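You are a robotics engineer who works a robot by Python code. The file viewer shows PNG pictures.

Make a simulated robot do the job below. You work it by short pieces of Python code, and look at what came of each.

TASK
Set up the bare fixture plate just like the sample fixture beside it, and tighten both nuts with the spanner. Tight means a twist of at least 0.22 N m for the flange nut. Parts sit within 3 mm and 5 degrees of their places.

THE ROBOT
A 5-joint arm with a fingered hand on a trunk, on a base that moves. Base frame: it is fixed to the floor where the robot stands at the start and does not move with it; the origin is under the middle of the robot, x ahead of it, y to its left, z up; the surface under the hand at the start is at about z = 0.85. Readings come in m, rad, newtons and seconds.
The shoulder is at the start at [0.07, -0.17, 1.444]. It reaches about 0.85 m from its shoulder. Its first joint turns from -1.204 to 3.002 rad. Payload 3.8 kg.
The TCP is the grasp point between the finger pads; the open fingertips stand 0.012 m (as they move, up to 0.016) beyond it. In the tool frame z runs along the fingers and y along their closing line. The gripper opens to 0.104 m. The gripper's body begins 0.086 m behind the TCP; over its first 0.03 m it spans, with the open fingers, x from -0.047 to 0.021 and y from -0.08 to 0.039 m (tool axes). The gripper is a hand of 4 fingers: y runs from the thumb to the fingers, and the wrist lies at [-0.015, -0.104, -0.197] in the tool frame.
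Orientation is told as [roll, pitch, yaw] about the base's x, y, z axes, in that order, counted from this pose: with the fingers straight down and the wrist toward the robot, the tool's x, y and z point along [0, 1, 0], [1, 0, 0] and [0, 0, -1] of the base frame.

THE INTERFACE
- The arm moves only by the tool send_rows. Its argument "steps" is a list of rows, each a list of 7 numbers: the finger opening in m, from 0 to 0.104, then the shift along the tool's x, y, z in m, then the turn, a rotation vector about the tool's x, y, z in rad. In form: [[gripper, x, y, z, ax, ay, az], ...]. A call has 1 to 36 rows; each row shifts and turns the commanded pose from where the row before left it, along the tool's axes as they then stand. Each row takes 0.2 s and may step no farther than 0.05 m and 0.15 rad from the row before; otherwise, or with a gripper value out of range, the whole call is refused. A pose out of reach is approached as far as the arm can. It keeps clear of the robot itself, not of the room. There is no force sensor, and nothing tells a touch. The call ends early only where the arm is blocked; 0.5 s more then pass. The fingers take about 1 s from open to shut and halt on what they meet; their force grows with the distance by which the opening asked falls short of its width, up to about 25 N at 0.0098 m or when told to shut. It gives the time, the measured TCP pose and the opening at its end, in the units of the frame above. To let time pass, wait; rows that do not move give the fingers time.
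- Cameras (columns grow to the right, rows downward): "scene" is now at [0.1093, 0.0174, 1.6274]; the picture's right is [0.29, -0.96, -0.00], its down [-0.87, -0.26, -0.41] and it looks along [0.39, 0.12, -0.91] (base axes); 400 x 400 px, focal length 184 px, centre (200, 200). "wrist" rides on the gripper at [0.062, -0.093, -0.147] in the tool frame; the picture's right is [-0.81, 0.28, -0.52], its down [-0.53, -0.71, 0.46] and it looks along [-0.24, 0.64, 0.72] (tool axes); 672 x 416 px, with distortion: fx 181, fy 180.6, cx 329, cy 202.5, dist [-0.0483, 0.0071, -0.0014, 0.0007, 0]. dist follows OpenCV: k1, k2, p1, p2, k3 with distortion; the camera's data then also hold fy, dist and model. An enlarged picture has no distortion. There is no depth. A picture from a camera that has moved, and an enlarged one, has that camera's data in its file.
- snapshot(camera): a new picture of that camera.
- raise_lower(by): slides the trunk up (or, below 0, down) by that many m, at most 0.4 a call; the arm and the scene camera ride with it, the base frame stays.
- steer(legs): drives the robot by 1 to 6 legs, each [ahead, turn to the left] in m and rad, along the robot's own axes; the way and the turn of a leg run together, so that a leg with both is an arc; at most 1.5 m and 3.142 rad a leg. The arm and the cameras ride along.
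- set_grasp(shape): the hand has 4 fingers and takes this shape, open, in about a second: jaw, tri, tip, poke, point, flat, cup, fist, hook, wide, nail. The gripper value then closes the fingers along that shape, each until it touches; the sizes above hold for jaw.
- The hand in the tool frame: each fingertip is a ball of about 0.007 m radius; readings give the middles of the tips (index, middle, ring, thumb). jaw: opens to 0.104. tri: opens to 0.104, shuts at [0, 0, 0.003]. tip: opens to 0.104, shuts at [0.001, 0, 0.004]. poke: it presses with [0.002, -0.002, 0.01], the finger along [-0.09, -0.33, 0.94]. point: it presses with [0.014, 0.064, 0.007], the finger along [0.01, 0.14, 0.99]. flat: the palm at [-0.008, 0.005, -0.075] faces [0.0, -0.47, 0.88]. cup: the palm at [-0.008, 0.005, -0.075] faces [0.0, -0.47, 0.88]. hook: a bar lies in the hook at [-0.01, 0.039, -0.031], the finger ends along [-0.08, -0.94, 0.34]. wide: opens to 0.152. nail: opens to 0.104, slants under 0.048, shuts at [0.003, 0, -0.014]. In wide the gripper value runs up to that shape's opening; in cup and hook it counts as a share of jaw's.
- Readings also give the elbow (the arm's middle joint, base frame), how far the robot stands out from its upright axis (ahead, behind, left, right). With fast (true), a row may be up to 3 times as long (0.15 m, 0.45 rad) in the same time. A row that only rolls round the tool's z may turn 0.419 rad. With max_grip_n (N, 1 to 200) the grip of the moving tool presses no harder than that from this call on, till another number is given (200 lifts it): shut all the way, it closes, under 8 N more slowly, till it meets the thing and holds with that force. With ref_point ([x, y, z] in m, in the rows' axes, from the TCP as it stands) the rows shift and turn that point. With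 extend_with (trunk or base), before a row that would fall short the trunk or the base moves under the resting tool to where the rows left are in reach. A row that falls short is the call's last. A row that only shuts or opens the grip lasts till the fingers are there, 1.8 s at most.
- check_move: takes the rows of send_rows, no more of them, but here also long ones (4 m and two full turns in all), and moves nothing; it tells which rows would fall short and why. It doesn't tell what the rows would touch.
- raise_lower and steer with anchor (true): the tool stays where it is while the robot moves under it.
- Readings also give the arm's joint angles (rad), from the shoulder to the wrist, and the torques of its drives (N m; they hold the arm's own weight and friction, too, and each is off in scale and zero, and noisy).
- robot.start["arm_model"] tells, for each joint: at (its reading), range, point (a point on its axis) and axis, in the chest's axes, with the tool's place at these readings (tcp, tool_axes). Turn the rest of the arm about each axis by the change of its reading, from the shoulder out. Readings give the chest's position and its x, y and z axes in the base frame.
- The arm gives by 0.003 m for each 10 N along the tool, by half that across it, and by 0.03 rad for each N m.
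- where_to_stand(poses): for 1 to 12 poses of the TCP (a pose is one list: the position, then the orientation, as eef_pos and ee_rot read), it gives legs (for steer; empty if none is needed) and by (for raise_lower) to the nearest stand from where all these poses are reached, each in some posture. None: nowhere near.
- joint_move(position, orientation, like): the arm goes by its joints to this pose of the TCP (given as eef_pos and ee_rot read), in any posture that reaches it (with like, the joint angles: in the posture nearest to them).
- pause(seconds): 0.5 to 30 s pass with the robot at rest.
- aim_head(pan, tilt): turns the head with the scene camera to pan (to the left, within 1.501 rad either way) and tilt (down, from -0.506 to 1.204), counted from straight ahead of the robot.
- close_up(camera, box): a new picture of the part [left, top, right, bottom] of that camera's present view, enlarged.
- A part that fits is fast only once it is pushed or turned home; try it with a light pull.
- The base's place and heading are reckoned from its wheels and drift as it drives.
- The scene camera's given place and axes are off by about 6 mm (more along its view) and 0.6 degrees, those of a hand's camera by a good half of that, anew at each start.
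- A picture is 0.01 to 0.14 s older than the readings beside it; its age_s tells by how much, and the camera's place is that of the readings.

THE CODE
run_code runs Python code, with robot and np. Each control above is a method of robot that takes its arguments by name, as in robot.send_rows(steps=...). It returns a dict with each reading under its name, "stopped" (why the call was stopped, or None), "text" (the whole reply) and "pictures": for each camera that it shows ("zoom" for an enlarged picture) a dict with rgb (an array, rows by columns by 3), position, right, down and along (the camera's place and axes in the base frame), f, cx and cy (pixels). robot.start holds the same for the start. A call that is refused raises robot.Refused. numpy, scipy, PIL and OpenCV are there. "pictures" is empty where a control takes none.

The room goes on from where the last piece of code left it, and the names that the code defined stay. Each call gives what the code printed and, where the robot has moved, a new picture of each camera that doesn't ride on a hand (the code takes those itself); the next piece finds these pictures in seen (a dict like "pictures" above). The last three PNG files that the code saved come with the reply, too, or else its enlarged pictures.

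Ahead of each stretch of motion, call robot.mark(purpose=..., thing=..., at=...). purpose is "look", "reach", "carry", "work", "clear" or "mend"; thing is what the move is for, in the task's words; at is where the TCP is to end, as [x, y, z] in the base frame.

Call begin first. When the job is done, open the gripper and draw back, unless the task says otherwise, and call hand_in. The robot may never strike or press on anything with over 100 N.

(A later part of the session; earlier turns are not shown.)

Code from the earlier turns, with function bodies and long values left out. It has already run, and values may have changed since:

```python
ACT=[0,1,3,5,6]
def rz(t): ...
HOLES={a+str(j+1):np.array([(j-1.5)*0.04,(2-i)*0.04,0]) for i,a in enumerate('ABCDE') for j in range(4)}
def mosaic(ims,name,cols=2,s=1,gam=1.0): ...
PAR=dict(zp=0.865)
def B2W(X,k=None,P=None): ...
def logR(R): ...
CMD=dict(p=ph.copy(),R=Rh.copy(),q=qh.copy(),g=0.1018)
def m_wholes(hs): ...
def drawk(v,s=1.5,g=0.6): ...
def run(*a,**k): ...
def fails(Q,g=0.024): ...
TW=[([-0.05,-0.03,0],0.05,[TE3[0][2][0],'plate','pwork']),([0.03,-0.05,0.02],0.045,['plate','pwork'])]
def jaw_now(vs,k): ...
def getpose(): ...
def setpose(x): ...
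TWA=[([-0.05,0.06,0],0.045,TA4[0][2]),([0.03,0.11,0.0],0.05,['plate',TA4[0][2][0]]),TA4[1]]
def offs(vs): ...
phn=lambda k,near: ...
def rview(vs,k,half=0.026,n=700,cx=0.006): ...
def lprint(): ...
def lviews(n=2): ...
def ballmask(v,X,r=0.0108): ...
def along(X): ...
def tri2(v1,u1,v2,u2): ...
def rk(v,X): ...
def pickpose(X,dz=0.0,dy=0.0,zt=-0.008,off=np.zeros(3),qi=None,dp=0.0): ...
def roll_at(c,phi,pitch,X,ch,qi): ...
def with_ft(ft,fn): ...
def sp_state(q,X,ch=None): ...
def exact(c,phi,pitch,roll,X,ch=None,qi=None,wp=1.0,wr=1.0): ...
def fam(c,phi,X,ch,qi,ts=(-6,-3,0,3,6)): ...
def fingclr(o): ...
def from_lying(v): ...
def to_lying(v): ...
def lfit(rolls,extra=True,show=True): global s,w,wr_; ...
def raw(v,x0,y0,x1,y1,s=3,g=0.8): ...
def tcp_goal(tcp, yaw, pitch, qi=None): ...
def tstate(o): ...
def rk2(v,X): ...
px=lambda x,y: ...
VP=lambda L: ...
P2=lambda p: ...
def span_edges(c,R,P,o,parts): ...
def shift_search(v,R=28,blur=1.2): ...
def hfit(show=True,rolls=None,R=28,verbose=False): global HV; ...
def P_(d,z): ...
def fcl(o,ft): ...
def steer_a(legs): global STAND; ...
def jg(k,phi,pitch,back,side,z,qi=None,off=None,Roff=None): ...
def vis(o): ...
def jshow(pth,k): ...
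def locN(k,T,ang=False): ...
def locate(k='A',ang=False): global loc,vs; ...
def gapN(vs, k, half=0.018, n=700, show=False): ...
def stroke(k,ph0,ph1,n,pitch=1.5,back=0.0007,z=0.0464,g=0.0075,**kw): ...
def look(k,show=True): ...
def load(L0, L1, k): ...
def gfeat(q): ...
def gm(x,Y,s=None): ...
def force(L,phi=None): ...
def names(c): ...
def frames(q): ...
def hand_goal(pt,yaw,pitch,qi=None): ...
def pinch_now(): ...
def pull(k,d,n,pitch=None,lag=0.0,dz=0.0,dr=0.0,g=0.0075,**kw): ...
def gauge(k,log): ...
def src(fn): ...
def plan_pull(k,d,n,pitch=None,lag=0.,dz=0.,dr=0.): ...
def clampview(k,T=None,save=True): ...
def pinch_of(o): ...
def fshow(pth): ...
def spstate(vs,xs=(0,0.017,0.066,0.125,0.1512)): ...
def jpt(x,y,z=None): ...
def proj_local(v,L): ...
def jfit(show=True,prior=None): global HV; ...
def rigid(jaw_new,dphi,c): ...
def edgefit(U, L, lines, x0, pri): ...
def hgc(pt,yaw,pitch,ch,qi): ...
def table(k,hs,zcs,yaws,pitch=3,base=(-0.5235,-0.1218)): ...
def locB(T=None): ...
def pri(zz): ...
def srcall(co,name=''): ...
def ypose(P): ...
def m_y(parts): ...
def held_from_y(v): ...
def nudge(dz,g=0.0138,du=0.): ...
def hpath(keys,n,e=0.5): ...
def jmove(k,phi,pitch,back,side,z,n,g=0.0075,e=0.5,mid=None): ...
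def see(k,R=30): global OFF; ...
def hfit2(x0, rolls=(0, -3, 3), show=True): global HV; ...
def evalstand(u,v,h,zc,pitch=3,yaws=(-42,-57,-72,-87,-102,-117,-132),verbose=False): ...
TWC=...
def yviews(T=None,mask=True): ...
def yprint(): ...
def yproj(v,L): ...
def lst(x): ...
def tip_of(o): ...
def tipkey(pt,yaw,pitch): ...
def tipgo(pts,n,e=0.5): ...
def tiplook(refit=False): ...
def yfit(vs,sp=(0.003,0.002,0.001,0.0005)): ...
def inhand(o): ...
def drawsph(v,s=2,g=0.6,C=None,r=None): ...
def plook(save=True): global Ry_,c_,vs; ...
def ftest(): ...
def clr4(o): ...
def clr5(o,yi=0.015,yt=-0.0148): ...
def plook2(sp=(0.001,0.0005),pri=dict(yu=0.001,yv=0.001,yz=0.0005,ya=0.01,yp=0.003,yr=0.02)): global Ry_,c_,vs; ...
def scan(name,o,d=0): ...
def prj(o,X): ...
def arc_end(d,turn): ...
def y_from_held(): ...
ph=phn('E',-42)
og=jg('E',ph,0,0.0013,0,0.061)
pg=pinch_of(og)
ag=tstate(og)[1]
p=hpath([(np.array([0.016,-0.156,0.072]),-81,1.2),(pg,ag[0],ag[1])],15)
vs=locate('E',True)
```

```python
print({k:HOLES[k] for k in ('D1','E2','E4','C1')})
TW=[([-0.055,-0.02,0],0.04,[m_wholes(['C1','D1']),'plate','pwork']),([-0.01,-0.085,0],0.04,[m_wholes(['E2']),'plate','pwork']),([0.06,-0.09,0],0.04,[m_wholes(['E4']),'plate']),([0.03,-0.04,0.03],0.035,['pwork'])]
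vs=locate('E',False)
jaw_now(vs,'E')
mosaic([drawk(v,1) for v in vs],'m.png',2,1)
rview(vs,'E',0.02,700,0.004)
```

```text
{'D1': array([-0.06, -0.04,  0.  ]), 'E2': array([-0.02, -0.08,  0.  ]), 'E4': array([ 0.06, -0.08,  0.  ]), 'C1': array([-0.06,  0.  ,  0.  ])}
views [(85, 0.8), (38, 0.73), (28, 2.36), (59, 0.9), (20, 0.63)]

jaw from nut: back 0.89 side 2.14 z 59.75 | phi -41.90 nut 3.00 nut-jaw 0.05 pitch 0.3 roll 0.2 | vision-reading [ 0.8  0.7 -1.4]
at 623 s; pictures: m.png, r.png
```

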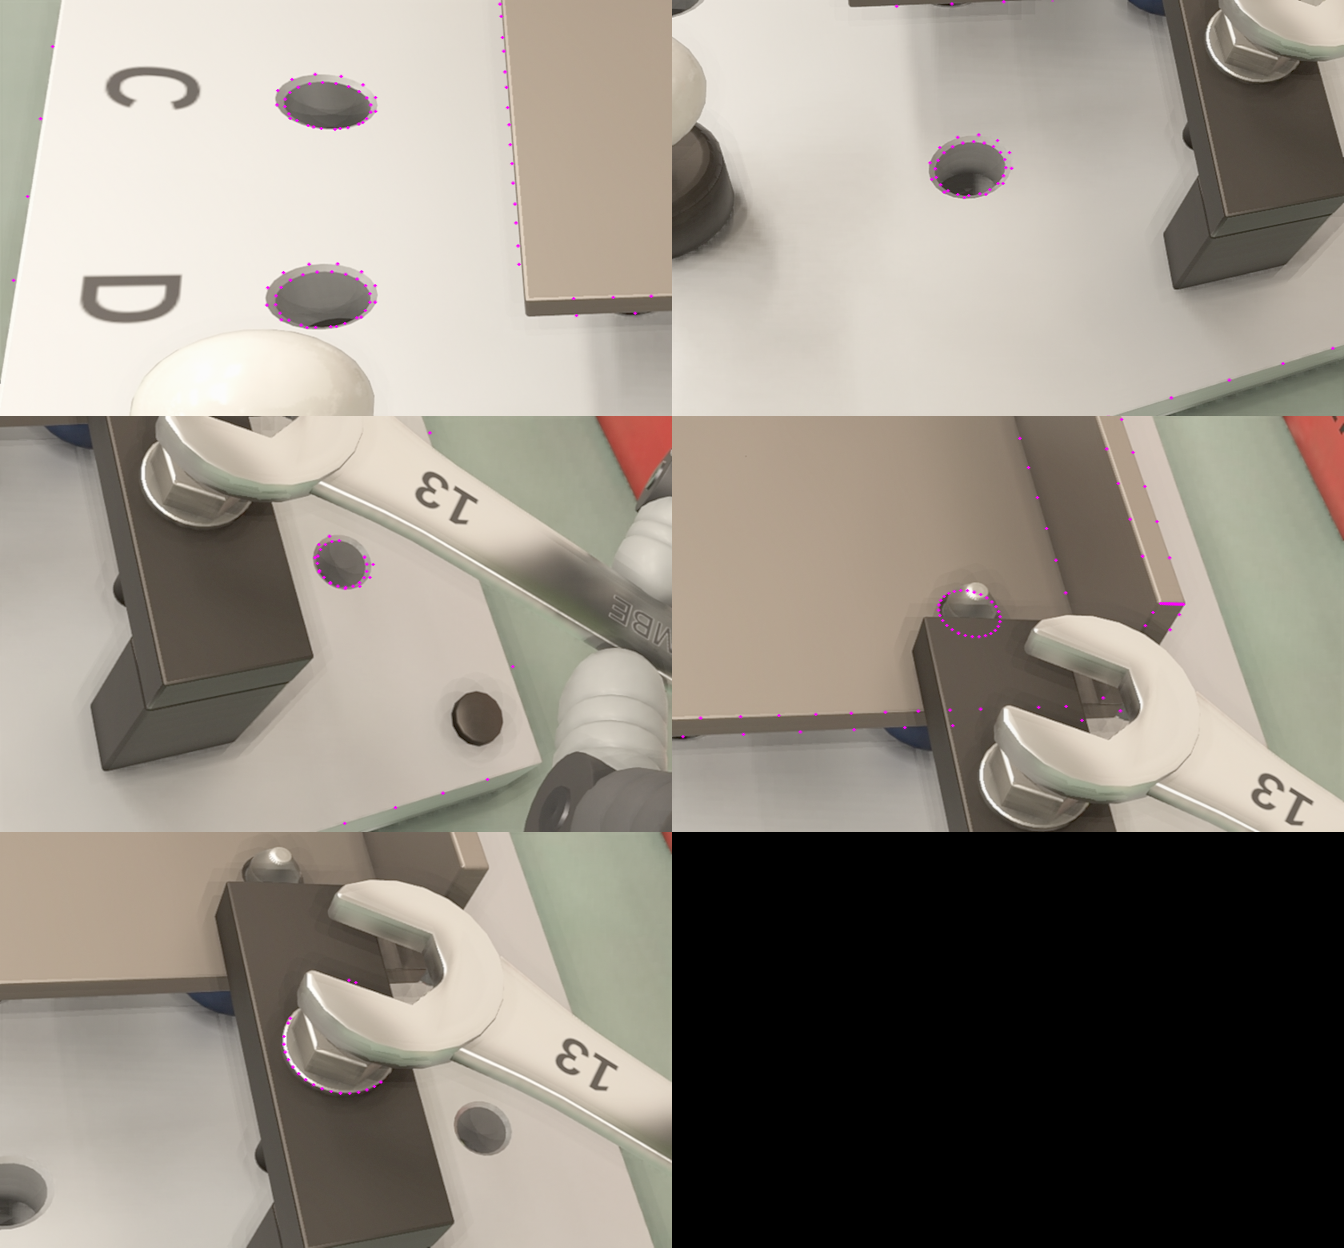

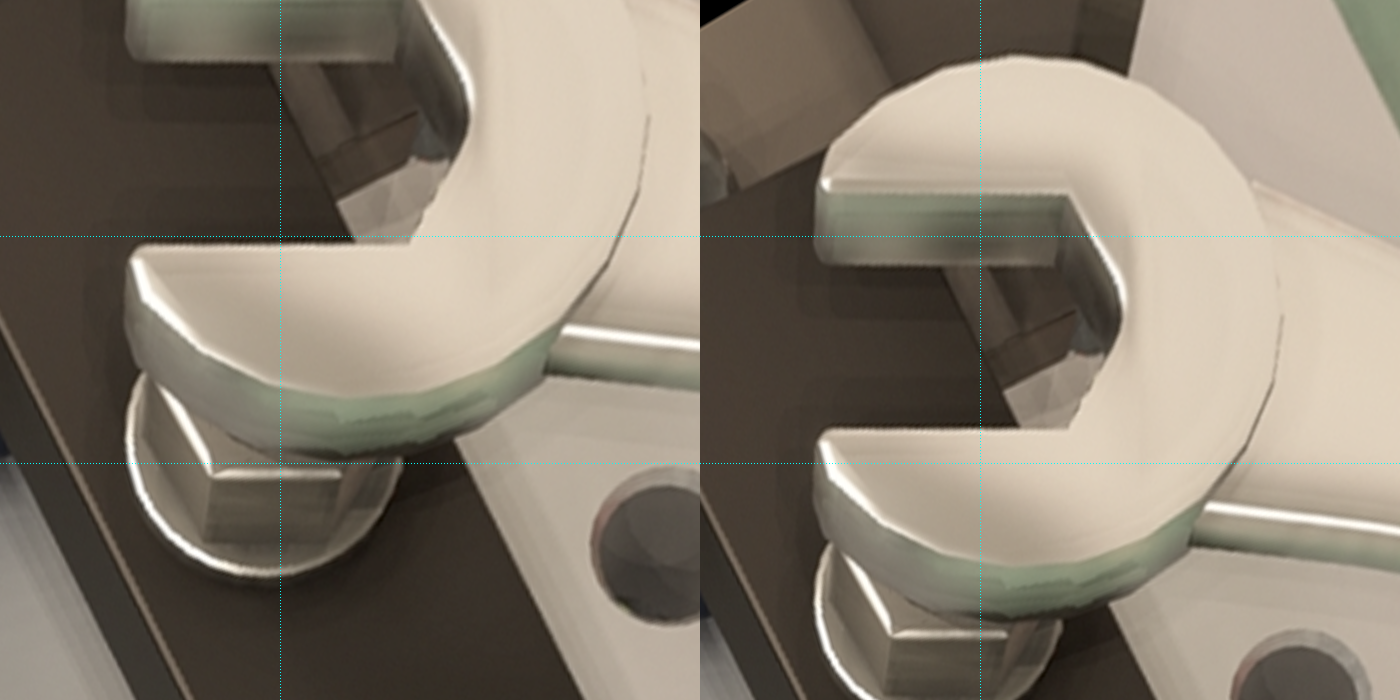

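```python
OFF=offs(vs);print(OFF[0]*1e3,np.degrees(logR(OFF[1])))
p=jmove('E',-41.9,0.2,0.0013,0.0002,0.0522,4)
run(p,0.0075)
vs=see('E')
```

```text
[-0.2426  1.8603 -0.8359] [ 0.3042  0.0716 -0.0796]
back 1.3 side 0.2 z 52.2 phi -41.9 pitch 0.2 roll 0.4 jawtilt 0.3 | ring bottom 46.0, 219 from ball | finger flange 58.2 other 35.1 [-0.69  1.03  1.34 -0.19  1.41]
t 624.2 bench mm [  77.8 -128.1   40.2] err mm [ 0.6  0.5 -0.4] rot err [-2.  1. -2.] yaw 48.1 tilt 4.9 open 0.0103 chest z 1.4582 tq [-0.31, 11.13, 0.29, 0.21, 0.05]
   jaw [ 72.3   -1.52 -13.21] pinch [  1.3   -1.49 -13.23] yaw -0.03 pitch -0.01 roll 4.85
   score 1.42 opening 0.0103 [[2.5, 12.4, -12.9], [2.7, -13.2, -15.4]]
views [(82, 0.71), (33, 0.98), (13, 3.4), (65, 0.73), (24, 1.59)]

jaw from nut: back 1.18 side -0.30 z 52.04 | phi -41.95 nut 3.00 nut-jaw 0.10 pitch 0.3 roll 0.3 | vision-reading [-1.2  0.9 -0.8]
at 624 s; pictures: scene, r.png
```

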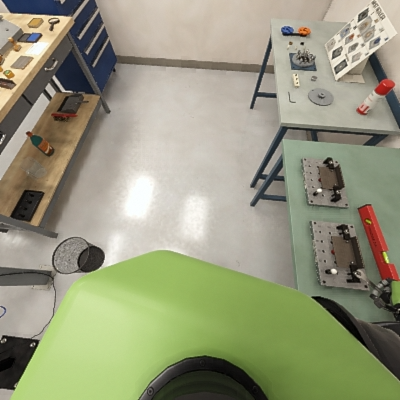

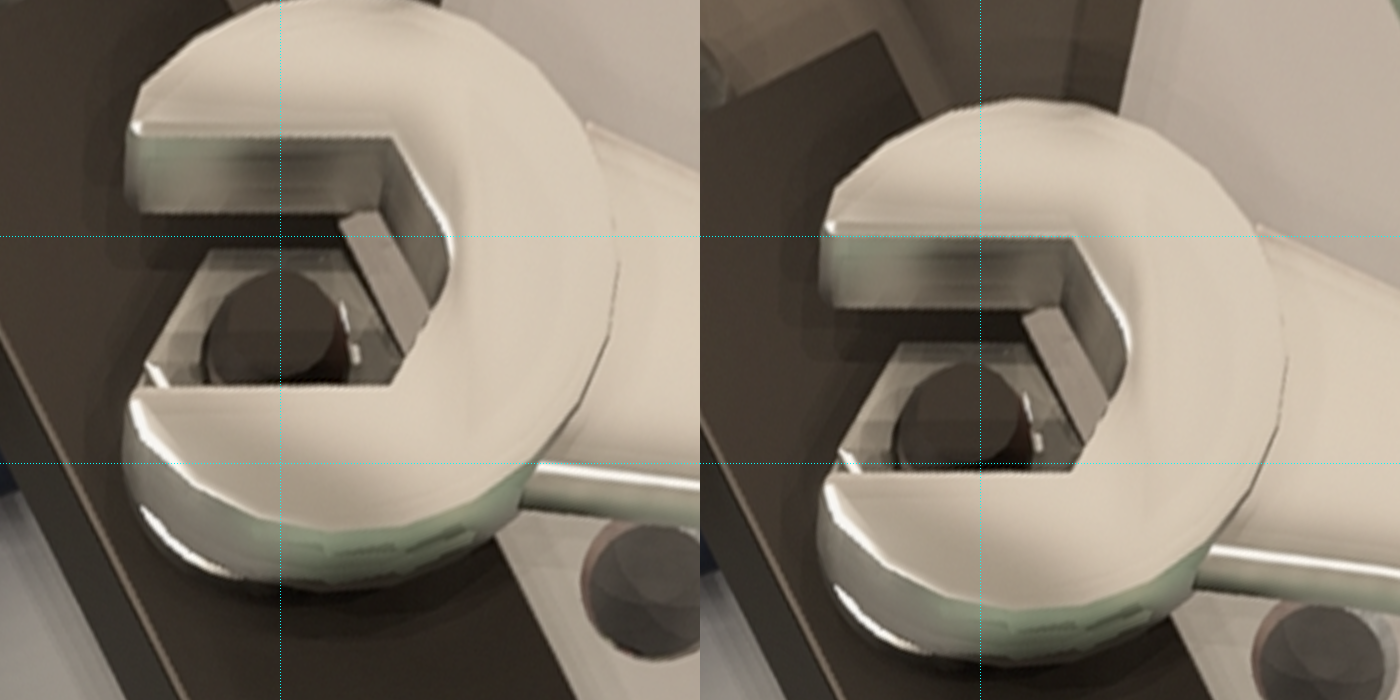

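```python
robot.mark(purpose='work',thing='second flange nut: put the spanner on it',at=B2W(np.array([0.077,-0.128,0.033])).tolist())
print(OFF[0]*1e3)
p=jmove('E',-41.9,0.2,0.0012,-0.0005,0.0458,4)
run(p,0.0075)
vs=see('E')
```

```text
[-0.5462  1.5308 -1.272 ]
back 1.2 side -0.5 z 45.8 phi -41.9 pitch 0.2 roll 0.8 jawtilt 0.7 | ring bottom 39.6, 219 from ball | finger flange 58.3 other 33.3 [-0.66  1.    1.31 -0.17  1.37]
t 625.2 bench mm [  76.4 -127.6   33.9] err mm [-0.9  1.  -0.5] rot err [-1.  6. -3.] yaw 48.1 tilt 5.3 open 0.0103 chest z 1.4582 tq [-0.44, 11.32, 0.38, 0.22, 0.04]
   jaw [ 72.32  -0.54 -14.14] pinch [  1.33  -1.42 -13.08] yaw 0.71 pitch 0.86 roll 4.84
   score 1.47 opening 0.0103 [[2.5, 12.4, -12.9], [2.7, -13.2, -15.4]]
views [(77, 0.96), (33, 0.81), (3, 0.28), (63, 0.89), (53, 1.71)]

jaw from nut: back 1.51 side -0.54 z 47.01 | phi -42.56 nut 3.00 nut-jaw 0.72 pitch -1.1 roll 0.7 | vision-reading [-0.2 -0.4 -1.1]
at 625 s; pictures: scene, r.png
```

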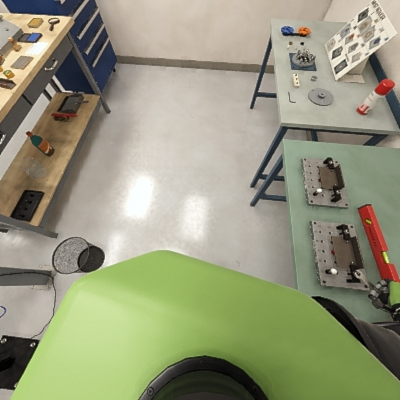

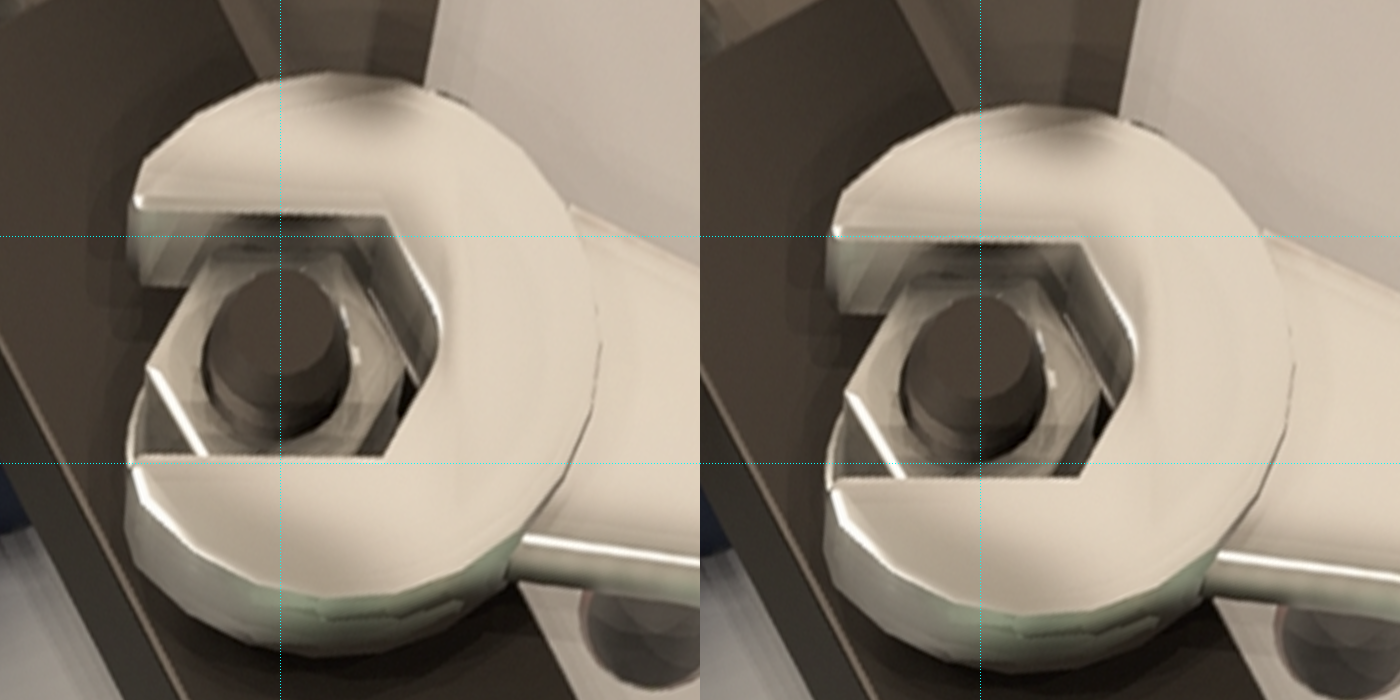

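```python
a=np.radians(-42.5+14.8)
d=rz(a)@np.array([-0.0008,0.0006,0])+[0,0,-0.0008]
a0=tstate([CMD['p'],CMD['R']])[1];print(a0)
p=hpath([(pinch_now()+d,a0[0],a0[1]+1.6)],3)
run(p,0.0075)
vs=see('E')
```

```text
[-41.7764   0.2655   5.5193]
t 626.2 bench mm [  78.4 -127.    34.4] err mm [1.3 1.  0.8] rot err [ 0.  2. -4.] yaw 48.1 tilt 5.7 open 0.0103 chest z 1.4582 tq [-0.7, 11.64, 0.82, 0.18, 0.05]
   jaw [ 72.29  -1.32 -14.15] pinch [  1.3   -1.44 -13.08] yaw 0.09 pitch 0.87 roll 4.74
   score 1.67 opening 0.0103 [[2.5, 12.4, -12.9], [2.7, -13.2, -15.4]]
views [(76, 0.69), (34, 1.04), (3, 0.58), (64, 0.88), (61, 1.21)]

jaw from nut: back 0.71 side -0.26 z 43.92 | phi -41.98 nut 3.00 nut-jaw 0.14 pitch 0.7 roll 0.8 | vision-reading [-2.1 -0.2 -2.4]
at 626 s; pictures: scene, r.png
```

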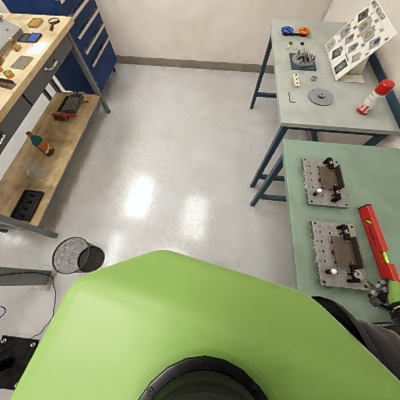

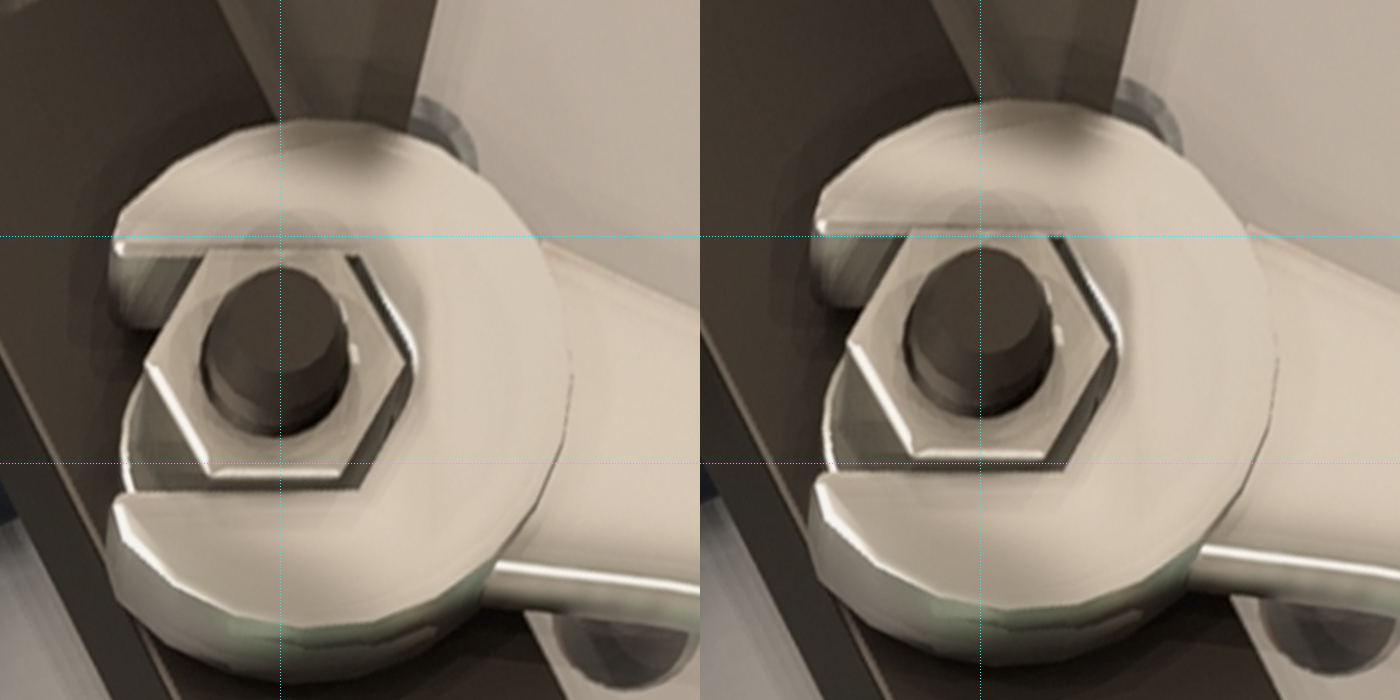

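```python
print(OFF[0]*1e3)
logE=[]
vs=gauge('E',logE)
OFF=offs(vs);print(OFF[0]*1e3)
pp=plan_pull('E',-42,10,1.6,1.0,-0.0004)
jshow(pp[::3],'E')
robot.mark(purpose='work',thing='second flange nut: tighten',at=B2W(np.array([-0.026,-0.133,0.032])).tolist())
pull('E',-42,10,1.6,1.0,-0.0004)
PAR['kEa']=np.radians(3-37)
x_=getpose();x_[1]+=0.001;setpose(x_)
hfit(True,(0,-3,3),36,True)
vs=gauge('E',logE)
```

```text
[-0.5091  0.9596 -1.1867]
   jaw [ 72.29  -1.4  -14.25] pinch [  1.29  -1.49 -13.14] yaw 0.07 pitch 0.90 roll 4.74
   score 1.59 opening 0.0103 [[2.5, 12.4, -12.9], [2.7, -13.2, -15.4]]
views [(75, 0.66), (34, 1.03), (3, 0.54), (64, 1.01), (61, 1.24)]
kEa=49.44(17.77)
jaw from nut: back 0.69 side -0.34 z 44.01 | phi -41.96 nut 2.83 nut-jaw -0.05 pitch 0.7 roll 0.8 | vision-reading [-2.1 -0.2 -2.4]
force -1.03 +- 0.63 N -> -0.071 N m; handle shift -1.49 mm; lever 69.3 [ 0.46  0.43  0.3   0.03 -0.02]
[-0.5107  0.9598 -1.1907]
back 0.7 side -0.4 z 44.0 phi -44.6 pitch 0.6 roll 0.1 jawtilt -0.1 | ring bottom 39.0, 216 from ball | finger flange 58.8 other 31.9 [-0.67  1.    1.35 -0.26  1.39]
back 0.6 side -0.8 z 44.0 phi -57.4 pitch 0.6 roll -1.7 jawtilt -1.8 | ring bottom 38.8, 206 from ball | finger flange 65.6 other 29.8 [-0.69  0.99  1.47 -0.51  1.56]
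back 0.5 side -1.2 z 44.0 phi -72.4 pitch 0.5 roll -1.9 jawtilt -1.9 | ring bottom 38.6, 191 from ball | finger flange 73.4 other 30.9 [-0.67  0.94  1.57 -0.79  1.72]
back 0.4 side -1.5 z 44.0 phi -83.0 pitch 0.4 roll -1.5 jawtilt -1.6 | ring bottom 38.4, 179 from ball | finger flange 78.4 other 31.0 [-0.63  0.89  1.62 -0.99  1.8 ]
t 628.4 bench mm [  30.7 -152.3   31.9] err mm [ 0.1  1.3 -1.2] rot err [3. 4. 6.] yaw 7.6 tilt 3.5 open 0.0107 chest z 1.4582 tq [-1.05, 9.25, 2.05, -0.1, 0.11]
   1.69 [  0.8  -1.  -13.3   0.8   1.2   2.8]
   1.70 [  0.8  -1.  -13.3   0.8   1.2   2.8]
   3.22 [  0.9  -1.5 -13.    0.8   1.    7.9]
   jaw [ 71.79  -0.05 -14.84] pinch [  0.82  -0.99 -13.34] yaw 0.76 pitch 1.21 roll 2.78
   score 1.69 opening 0.0107 [[2.6, 12.0, -14.2], [2.1, -12.7, -15.1]]
   jaw [ 71.77  -0.14 -14.97] pinch [  0.79  -1.04 -13.39] yaw 0.72 pitch 1.27 roll 2.81
   score 1.70 opening 0.0107 [[2.6, 12.0, -14.2], [2.1, -12.7, -15.1]]
views [(79, 0.79), (46, 1.59), (8, 1.85), (70, 1.19), (50, 1.64)]
kEa=-547.48(17.58)
jaw from nut: back 1.55 side -0.91 z 44.25 | phi -83.19 nut -31.37 nut-jaw 6.98 pitch -0.3 roll 0.7 | vision-reading [-0.5 -0.7 -1.3]
force 1.16 +- 0.62 N -> 0.079 N m; handle shift -1.01 mm; lever 68.8 [ 0.13 -0.65  0.34  0.07  0.04]
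at 628 s; pictures: scene, a.png, r.png
```

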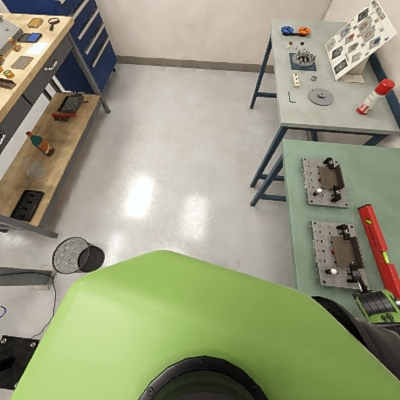

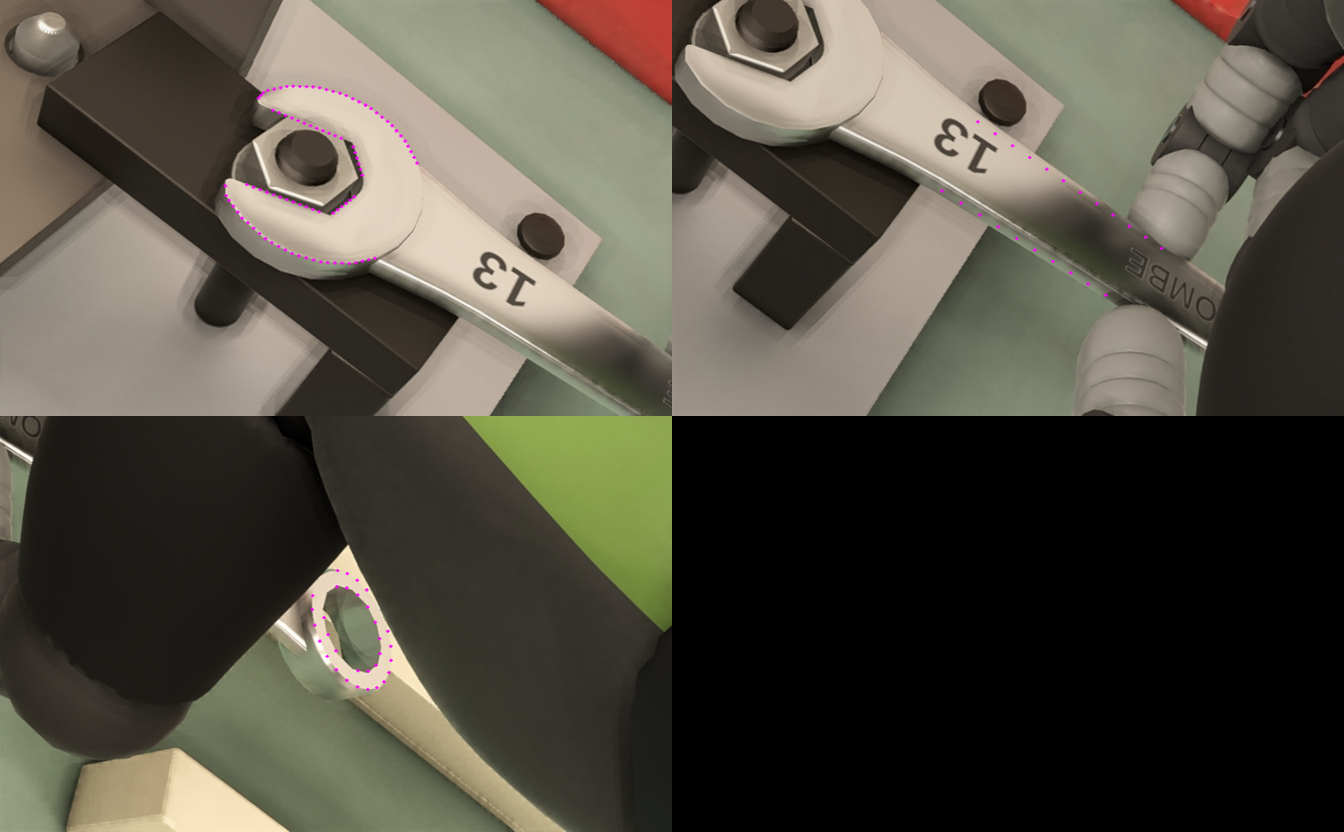

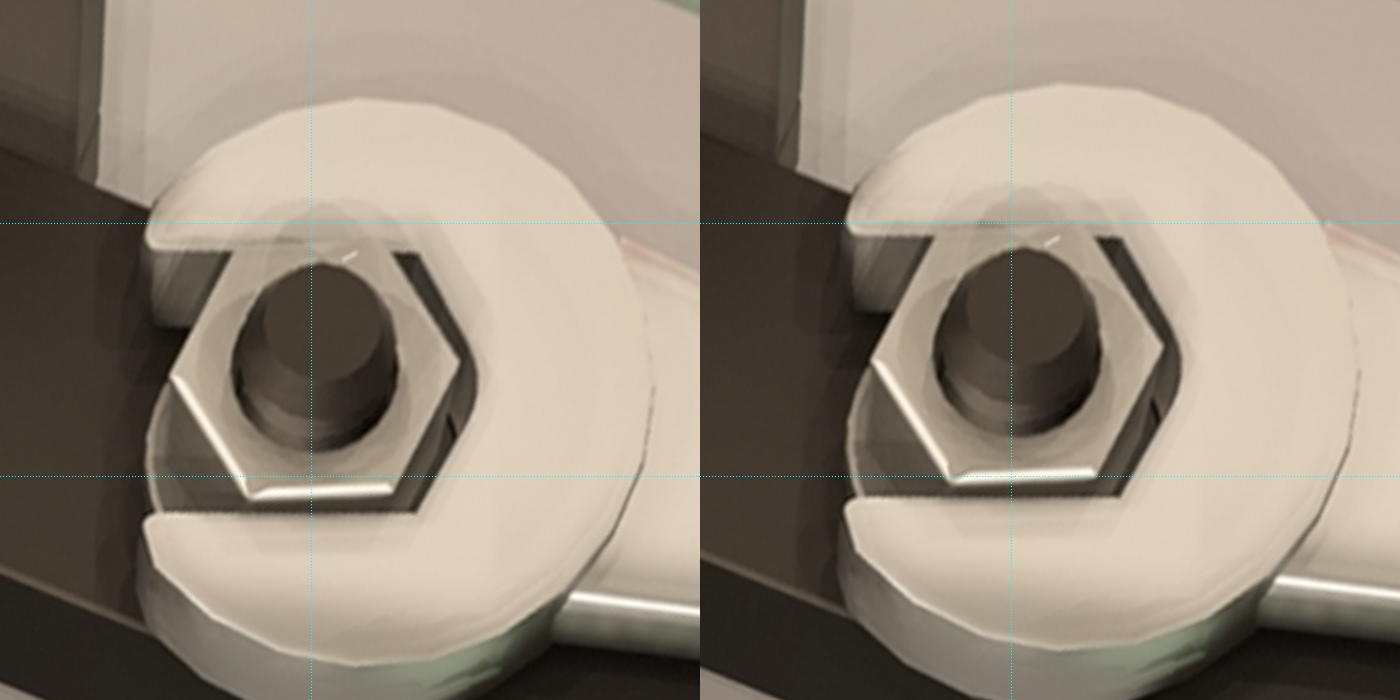

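```python
PAR['kEa']=np.radians(-34.7)
for k,v in list(globals().items()):
    if isinstance(v,list) and len(v)>0 and isinstance(v[0],tuple) and len(v[0])==4 and isinstance(v[0][1],dict) and 'joint torques' in v[0][1]:
        print(k)
        for ph_,st_,ps_,na_ in v:
            ft=np.array(st_['fingertips'])
            print('  phi %.1f nut %.1f'%(ph_,na_),(ps_*[1e3,1e3,1e3,1,1,1]).round(2),'tq',np.array(st_['joint torques'])[ACT].round(2),(ft[[0,3]]*1e3).round(1).tolist(),st_['time'])
```

```text
LOGA
  phi -123.1 nut 15.3 [ -1.7    0.69 -14.48  -0.81   7.82   2.52] tq [ 2.16  9.32  3.19 -0.17  0.04] [[2.5, 12.5, -14.1], [1.9, -12.8, -15.7]] 488.7
  phi -133.1 nut 5.1 [ -2.22   1.01 -14.28  -1.59   8.16   3.97] tq [ 3.94  8.41  3.69 -0.15  0.15] [[2.5, 12.5, -14.1], [1.9, -12.8, -15.7]] 490.5
  phi -142.7 nut -5.0 [ -1.44   1.05 -14.61  -1.47   3.25   4.17] tq [ 4.19  7.53  3.69 -0.18  0.04] [[4.2, 11.8, -14.0], [3.3, -13.1, -16.1]] 492.2
  phi -154.4 nut -16.5 [ -2.     1.27 -14.35  -0.12  -0.22   5.68] tq [ 5.15  7.86  4.06 -0.17  0.07] [[2.5, 11.5, -12.5], [3.4, -12.5, -15.8]] 493.6
  phi -168.1 nut -31.0 [ -2.09   1.53 -14.28   2.09  -4.     5.93] tq [5.83 7.2  4.47 0.01 0.02] [[2.5, 11.5, -12.5], [3.4, -12.5, -15.8]] 495.1
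  phi -177.7 nut -40.1 [ -1.79   1.22 -14.22   7.69  -6.26   4.43] tq [ 7.73  7.16  4.18 -0.06  0.09] [[2.5, 11.5, -12.5], [3.4, -12.5, -15.8]] 496.2
  phi -174.7 nut -39.2 [ -1.83  -0.01 -14.26   4.03  -5.26   4.51] tq [ 5.69  8.48  3.54 -0.6   0.08] [[2.8, 11.1, -13.9], [3.1, -14.1, -14.9]] 497.8
  phi -170.0 nut -38.9 [ -1.58  -1.1  -13.71   5.06 -14.84   4.05] tq [ 3.65  8.74  2.93 -0.89  0.06] [[2.8, 11.1, -13.9], [3.6, -14.9, -14.7]] 499.0
  phi -175.0 nut -39.0 [ -1.71  -0.85 -12.87   4.67   1.15   3.21] tq [ 5.07  7.58  3.5  -0.63  0.05] [[2.8, 11.1, -13.9], [3.4, -14.1, -15.4]] 500.5
LOGA2
  phi -160.1 nut -52.8 [  1.77   1.29 -12.6   -0.5   -1.84   5.54] tq [ 5.7   6.39  4.53 -0.12  0.03] [[2.5, 14.5, -12.5], [2.9, -11.3, -16.3]] 547.0
  phi -177.2 nut -68.3 [  1.62   1.72 -12.26   6.04  -6.26   4.97] tq [8.28 6.32 4.72 0.16 0.08] [[3.7, 15.4, -13.0], [2.9, -11.3, -16.3]] 548.5
  phi -175.5 nut -67.6 [  2.07  -0.14 -12.27   3.84  -6.55   5.91] tq [ 5.86  7.79  3.21 -0.74  0.05] [[3.3, 13.2, -12.7], [3.0, -12.1, -16.0]] 549.4
logE
  phi -42.0 nut 2.8 [  1.29  -1.49 -13.14   0.07   0.9    4.74] tq [-0.7  11.64  0.82  0.18  0.05] [[2.5, 12.4, -12.9], [2.7, -13.2, -15.4]] 626.2
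  phi -83.2 nut -31.4 [  0.79  -1.04 -13.39   0.72   1.27   2.81] tq [-1.05  9.25  2.05 -0.1   0.11] [[2.6, 12.0, -14.2], [2.1, -12.7, -15.1]] 628.4
at 628 s; pictures: none, as the robot has not moved
```

```python
OFF=offs(vs);print(OFF[0]*1e3)
OFF=(np.array([-0.0009,0.0,-0.001]),np.eye(3))
pp=plan_pull('E',-27,7,1.6,0.5,-0.0002,-0.0005)
jshow(pp[::3],'E')
pull('E',-27,7,1.6,0.5,-0.0002,-0.0005)
PAR['kEa']=np.radians(-34.7-26)
x_=getpose();x_[1]+=0.001;setpose(x_)
hfit(True,(0,-3,3),36,True)
vs=gauge('E',logE)
```

```text
[-0.8513  0.4765 -1.9263]
back 1.9 side -1.2 z 45.2 phi -86.1 pitch 0.3 roll 0.7 jawtilt 0.6 | ring bottom 39.3, 177 from ball | finger flange 80.3 other 32.1 [-0.62  0.87  1.63 -1.04  1.81]
back 1.6 side -1.4 z 45.1 phi -99.0 pitch 0.3 roll 1.2 jawtilt 1.1 | ring bottom 39.1, 161 from ball | finger flange 85.2 other 31.0 [-0.53  0.79  1.66 -1.26  1.89]
back 1.3 side -1.6 z 45.0 phi -109.9 pitch 0.3 roll 1.4 jawtilt 1.3 | ring bottom 39.0, 146 from ball | finger flange 88.0 other 31.9 [-0.45  0.73  1.66 -1.44  1.96]
t 630.1 bench mm [  -3.3 -150.3   32.2] err mm [ 0.1 -0.6 -0.9] rot err [1. 2. 2.] yaw -19.1 tilt 4.4 open 0.0106 chest z 1.4569 tq [1.34, 8.43, 3.83, 0.1, 0.08]
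   1.76 [  0.4  -0.3 -13.    0.3   1.9   3.7]
   1.80 [  0.4  -0.3 -13.    0.4   1.9   3.7]
   2.54 [  0.7   0.5 -12.1   1.1   1.1   5.3]
   jaw [ 71.37   0.1  -15.38] pinch [  0.41  -0.33 -13.01] yaw 0.35 pitch 1.91 roll 3.73
   score 1.76 opening 0.0106 [[2.7, 13.3, -13.4], [3.7, -13.2, -15.6]]
   jaw [ 71.38   0.15 -15.3 ] pinch [  0.42  -0.32 -12.95] yaw 0.37 pitch 1.89 roll 3.74
   score 1.83 opening 0.0106 [[2.7, 13.3, -13.4], [3.7, -13.2, -15.6]]
views [(90, 0.62), (46, 0.98), (12, 2.15), (55, 1.51), (51, 0.74)]
kEa=-1078.90(17.53)
jaw from nut: back 1.71 side -0.67 z 44.55 | phi -109.44 nut -61.82 nut-jaw 2.78 pitch -0.7 roll 0.7 | vision-reading [-0.1  0.6 -1.4]
force 4.19 +- 0.53 N -> 0.286 N m; handle shift -0.30 mm; lever 68.4 [ 1.46 -1.09  1.22  0.39  0.01]
at 630 s; pictures: scene, a.png, r.png
```

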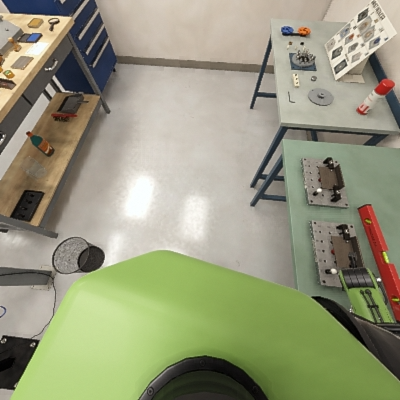

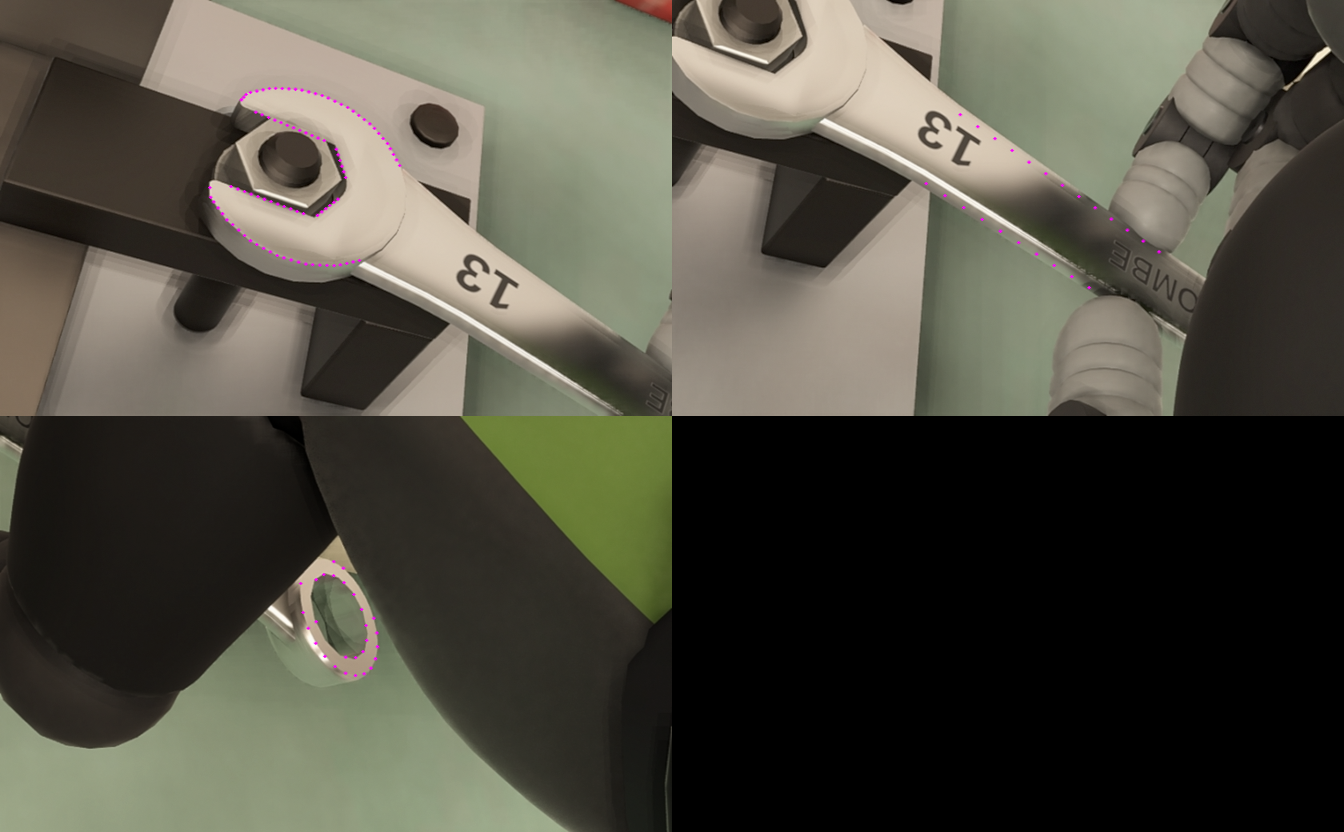

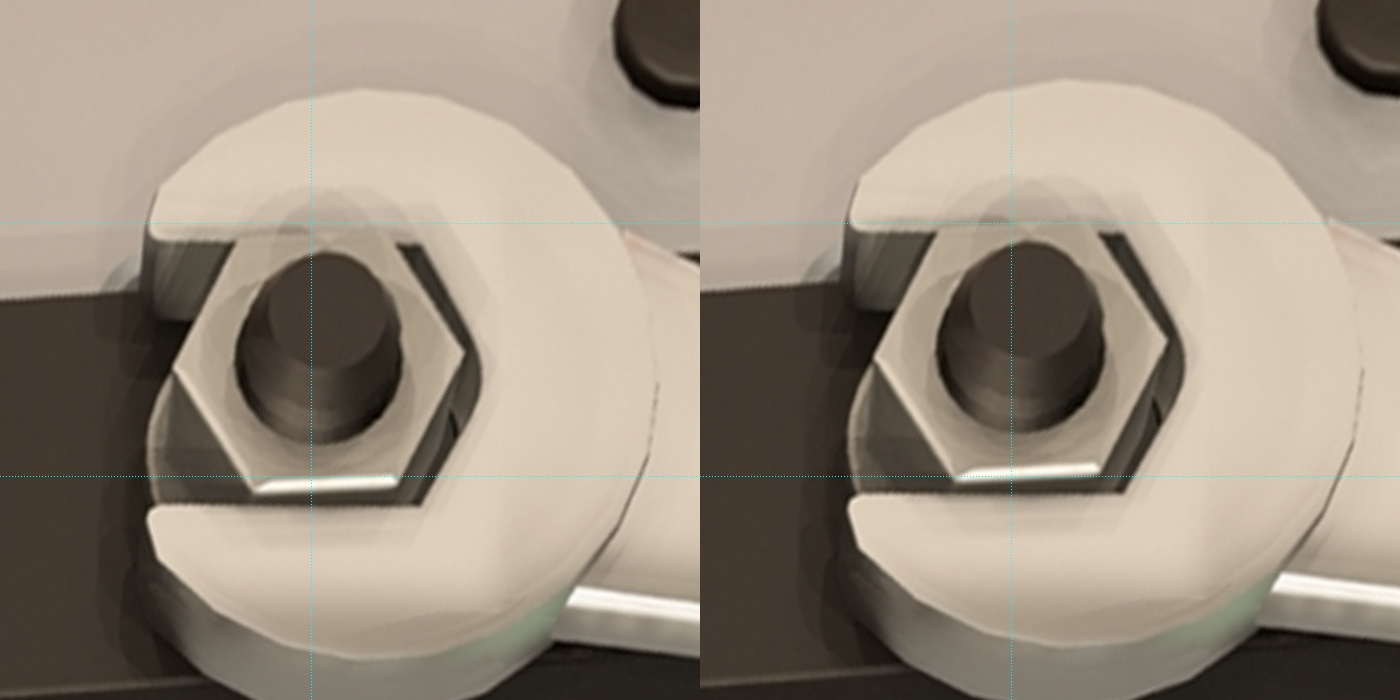

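```python
OFF=offs(vs);print(OFF[0]*1e3)
pp=plan_pull('E',-28,14,1.8,0.5,0.0,0.0)
jshow(pp[7:],'E')
```

```text
[-0.3375  0.0739 -1.813 ]
back 1.6 side -1.0 z 44.4 phi -125.6 pitch -0.7 roll 1.2 jawtilt 1.4 | ring bottom 36.0, 124 from ball | finger flange 89.2 other 15.3 [-0.31  0.64  1.61 -1.67  2.08]
back 1.6 side -1.1 z 44.4 phi -128.0 pitch -0.6 roll 1.4 jawtilt 1.5 | ring bottom 36.0, 121 from ball | finger flange 89.1 other 12.2 [-0.29  0.63  1.6  -1.7   2.1 ]
back 1.6 side -1.1 z 44.4 phi -130.3 pitch -0.6 roll 1.5 jawtilt 1.6 | ring bottom 36.0, 118 from ball | finger flange 89.0 other 9.2 [-0.27  0.62  1.59 -1.73  2.12]
back 1.6 side -1.2 z 44.4 phi -132.3 pitch -0.6 roll 1.7 jawtilt 1.8 | ring bottom 36.1, 115 from ball | finger flange 88.9 other 6.5 [-0.25  0.61  1.58 -1.76  2.13]
back 1.6 side -1.2 z 44.4 phi -134.2 pitch -0.6 roll 1.8 jawtilt 1.9 | ring bottom 36.1, 112 from ball | finger flange 88.7 other 4.2 [-0.23  0.6   1.56 -1.78  2.15]
back 1.6 side -1.3 z 44.3 phi -135.7 pitch -0.6 roll 1.9 jawtilt 2.0 | ring bottom 36.1, 110 from ball | finger flange 88.6 other 2.2 [-0.22  0.59  1.55 -1.8   2.16]
back 1.5 side -1.3 z 44.3 phi -136.9 pitch -0.6 roll 2.1 jawtilt 2.1 | ring bottom 36.1, 109 from ball | finger flange 88.5 other 0.7 [-0.2   0.59  1.54 -1.81  2.17]
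at 630 s; pictures: none, as the robot has not moved
```

```python
OFF=(np.array([-0.0006,0.0002,-0.001]),np.eye(3))
pull('E',-25,7,1.8,0.6,0.0,-0.0004)
PAR['kEa']=np.radians(-61.8-24)
x_=getpose();x_[1]+=0.001;setpose(x_)
hfit(True,(0,-3,3),36,True)
vs=gauge('E',logE)
```

```text
t 632.0 bench mm [ -30.1 -133.8   32.1] err mm [-0.3 -0.6 -1.1] rot err [-2. -0. -2.] yaw -43.7 tilt 5.9 open 0.0102 chest z 1.4572 tq [4.12, 7.15, 4.25, 0.04, -0.01]
   1.66 [  0.4   0.9 -11.7  -0.7   2.8   5.1]
   1.66 [  0.4   0.9 -11.7  -0.7   2.8   5.1]
   3.13 [  0.6   0.6 -11.4  -0.6   2.5   1.6]
   jaw [ 71.33  -0.03 -15.19] pinch [  0.42   0.9  -11.73] yaw -0.75 pitch 2.79 roll 5.11
   score 1.66 opening 0.0102 [[2.9, 13.3, -11.2], [2.4, -12.0, -15.8]]
   jaw [ 71.34  -0.03 -15.19] pinch [  0.44   0.91 -11.73] yaw -0.76 pitch 2.80 roll 5.11
   score 1.79 opening 0.0102 [[2.9, 13.3, -11.2], [2.4, -12.0, -15.8]]
views [(89, 0.48), (56, 1.01), (24, 1.57), (48, 2.19), (46, 1.5)]
kEa=-1465.95(19.55)
jaw from nut: back 1.94 side -0.58 z 44.42 | phi -132.76 nut -83.99 nut-jaw 3.92 pitch -1.5 roll 0.3 | vision-reading [ 0.3 -0.4 -1.2]
force 4.93 +- 0.45 N -> 0.337 N m; handle shift 0.88 mm; lever 68.3 [ 2.22 -1.94  1.17  0.47 -0.08]
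at 632 s; pictures: scene, a.png, r.png
```

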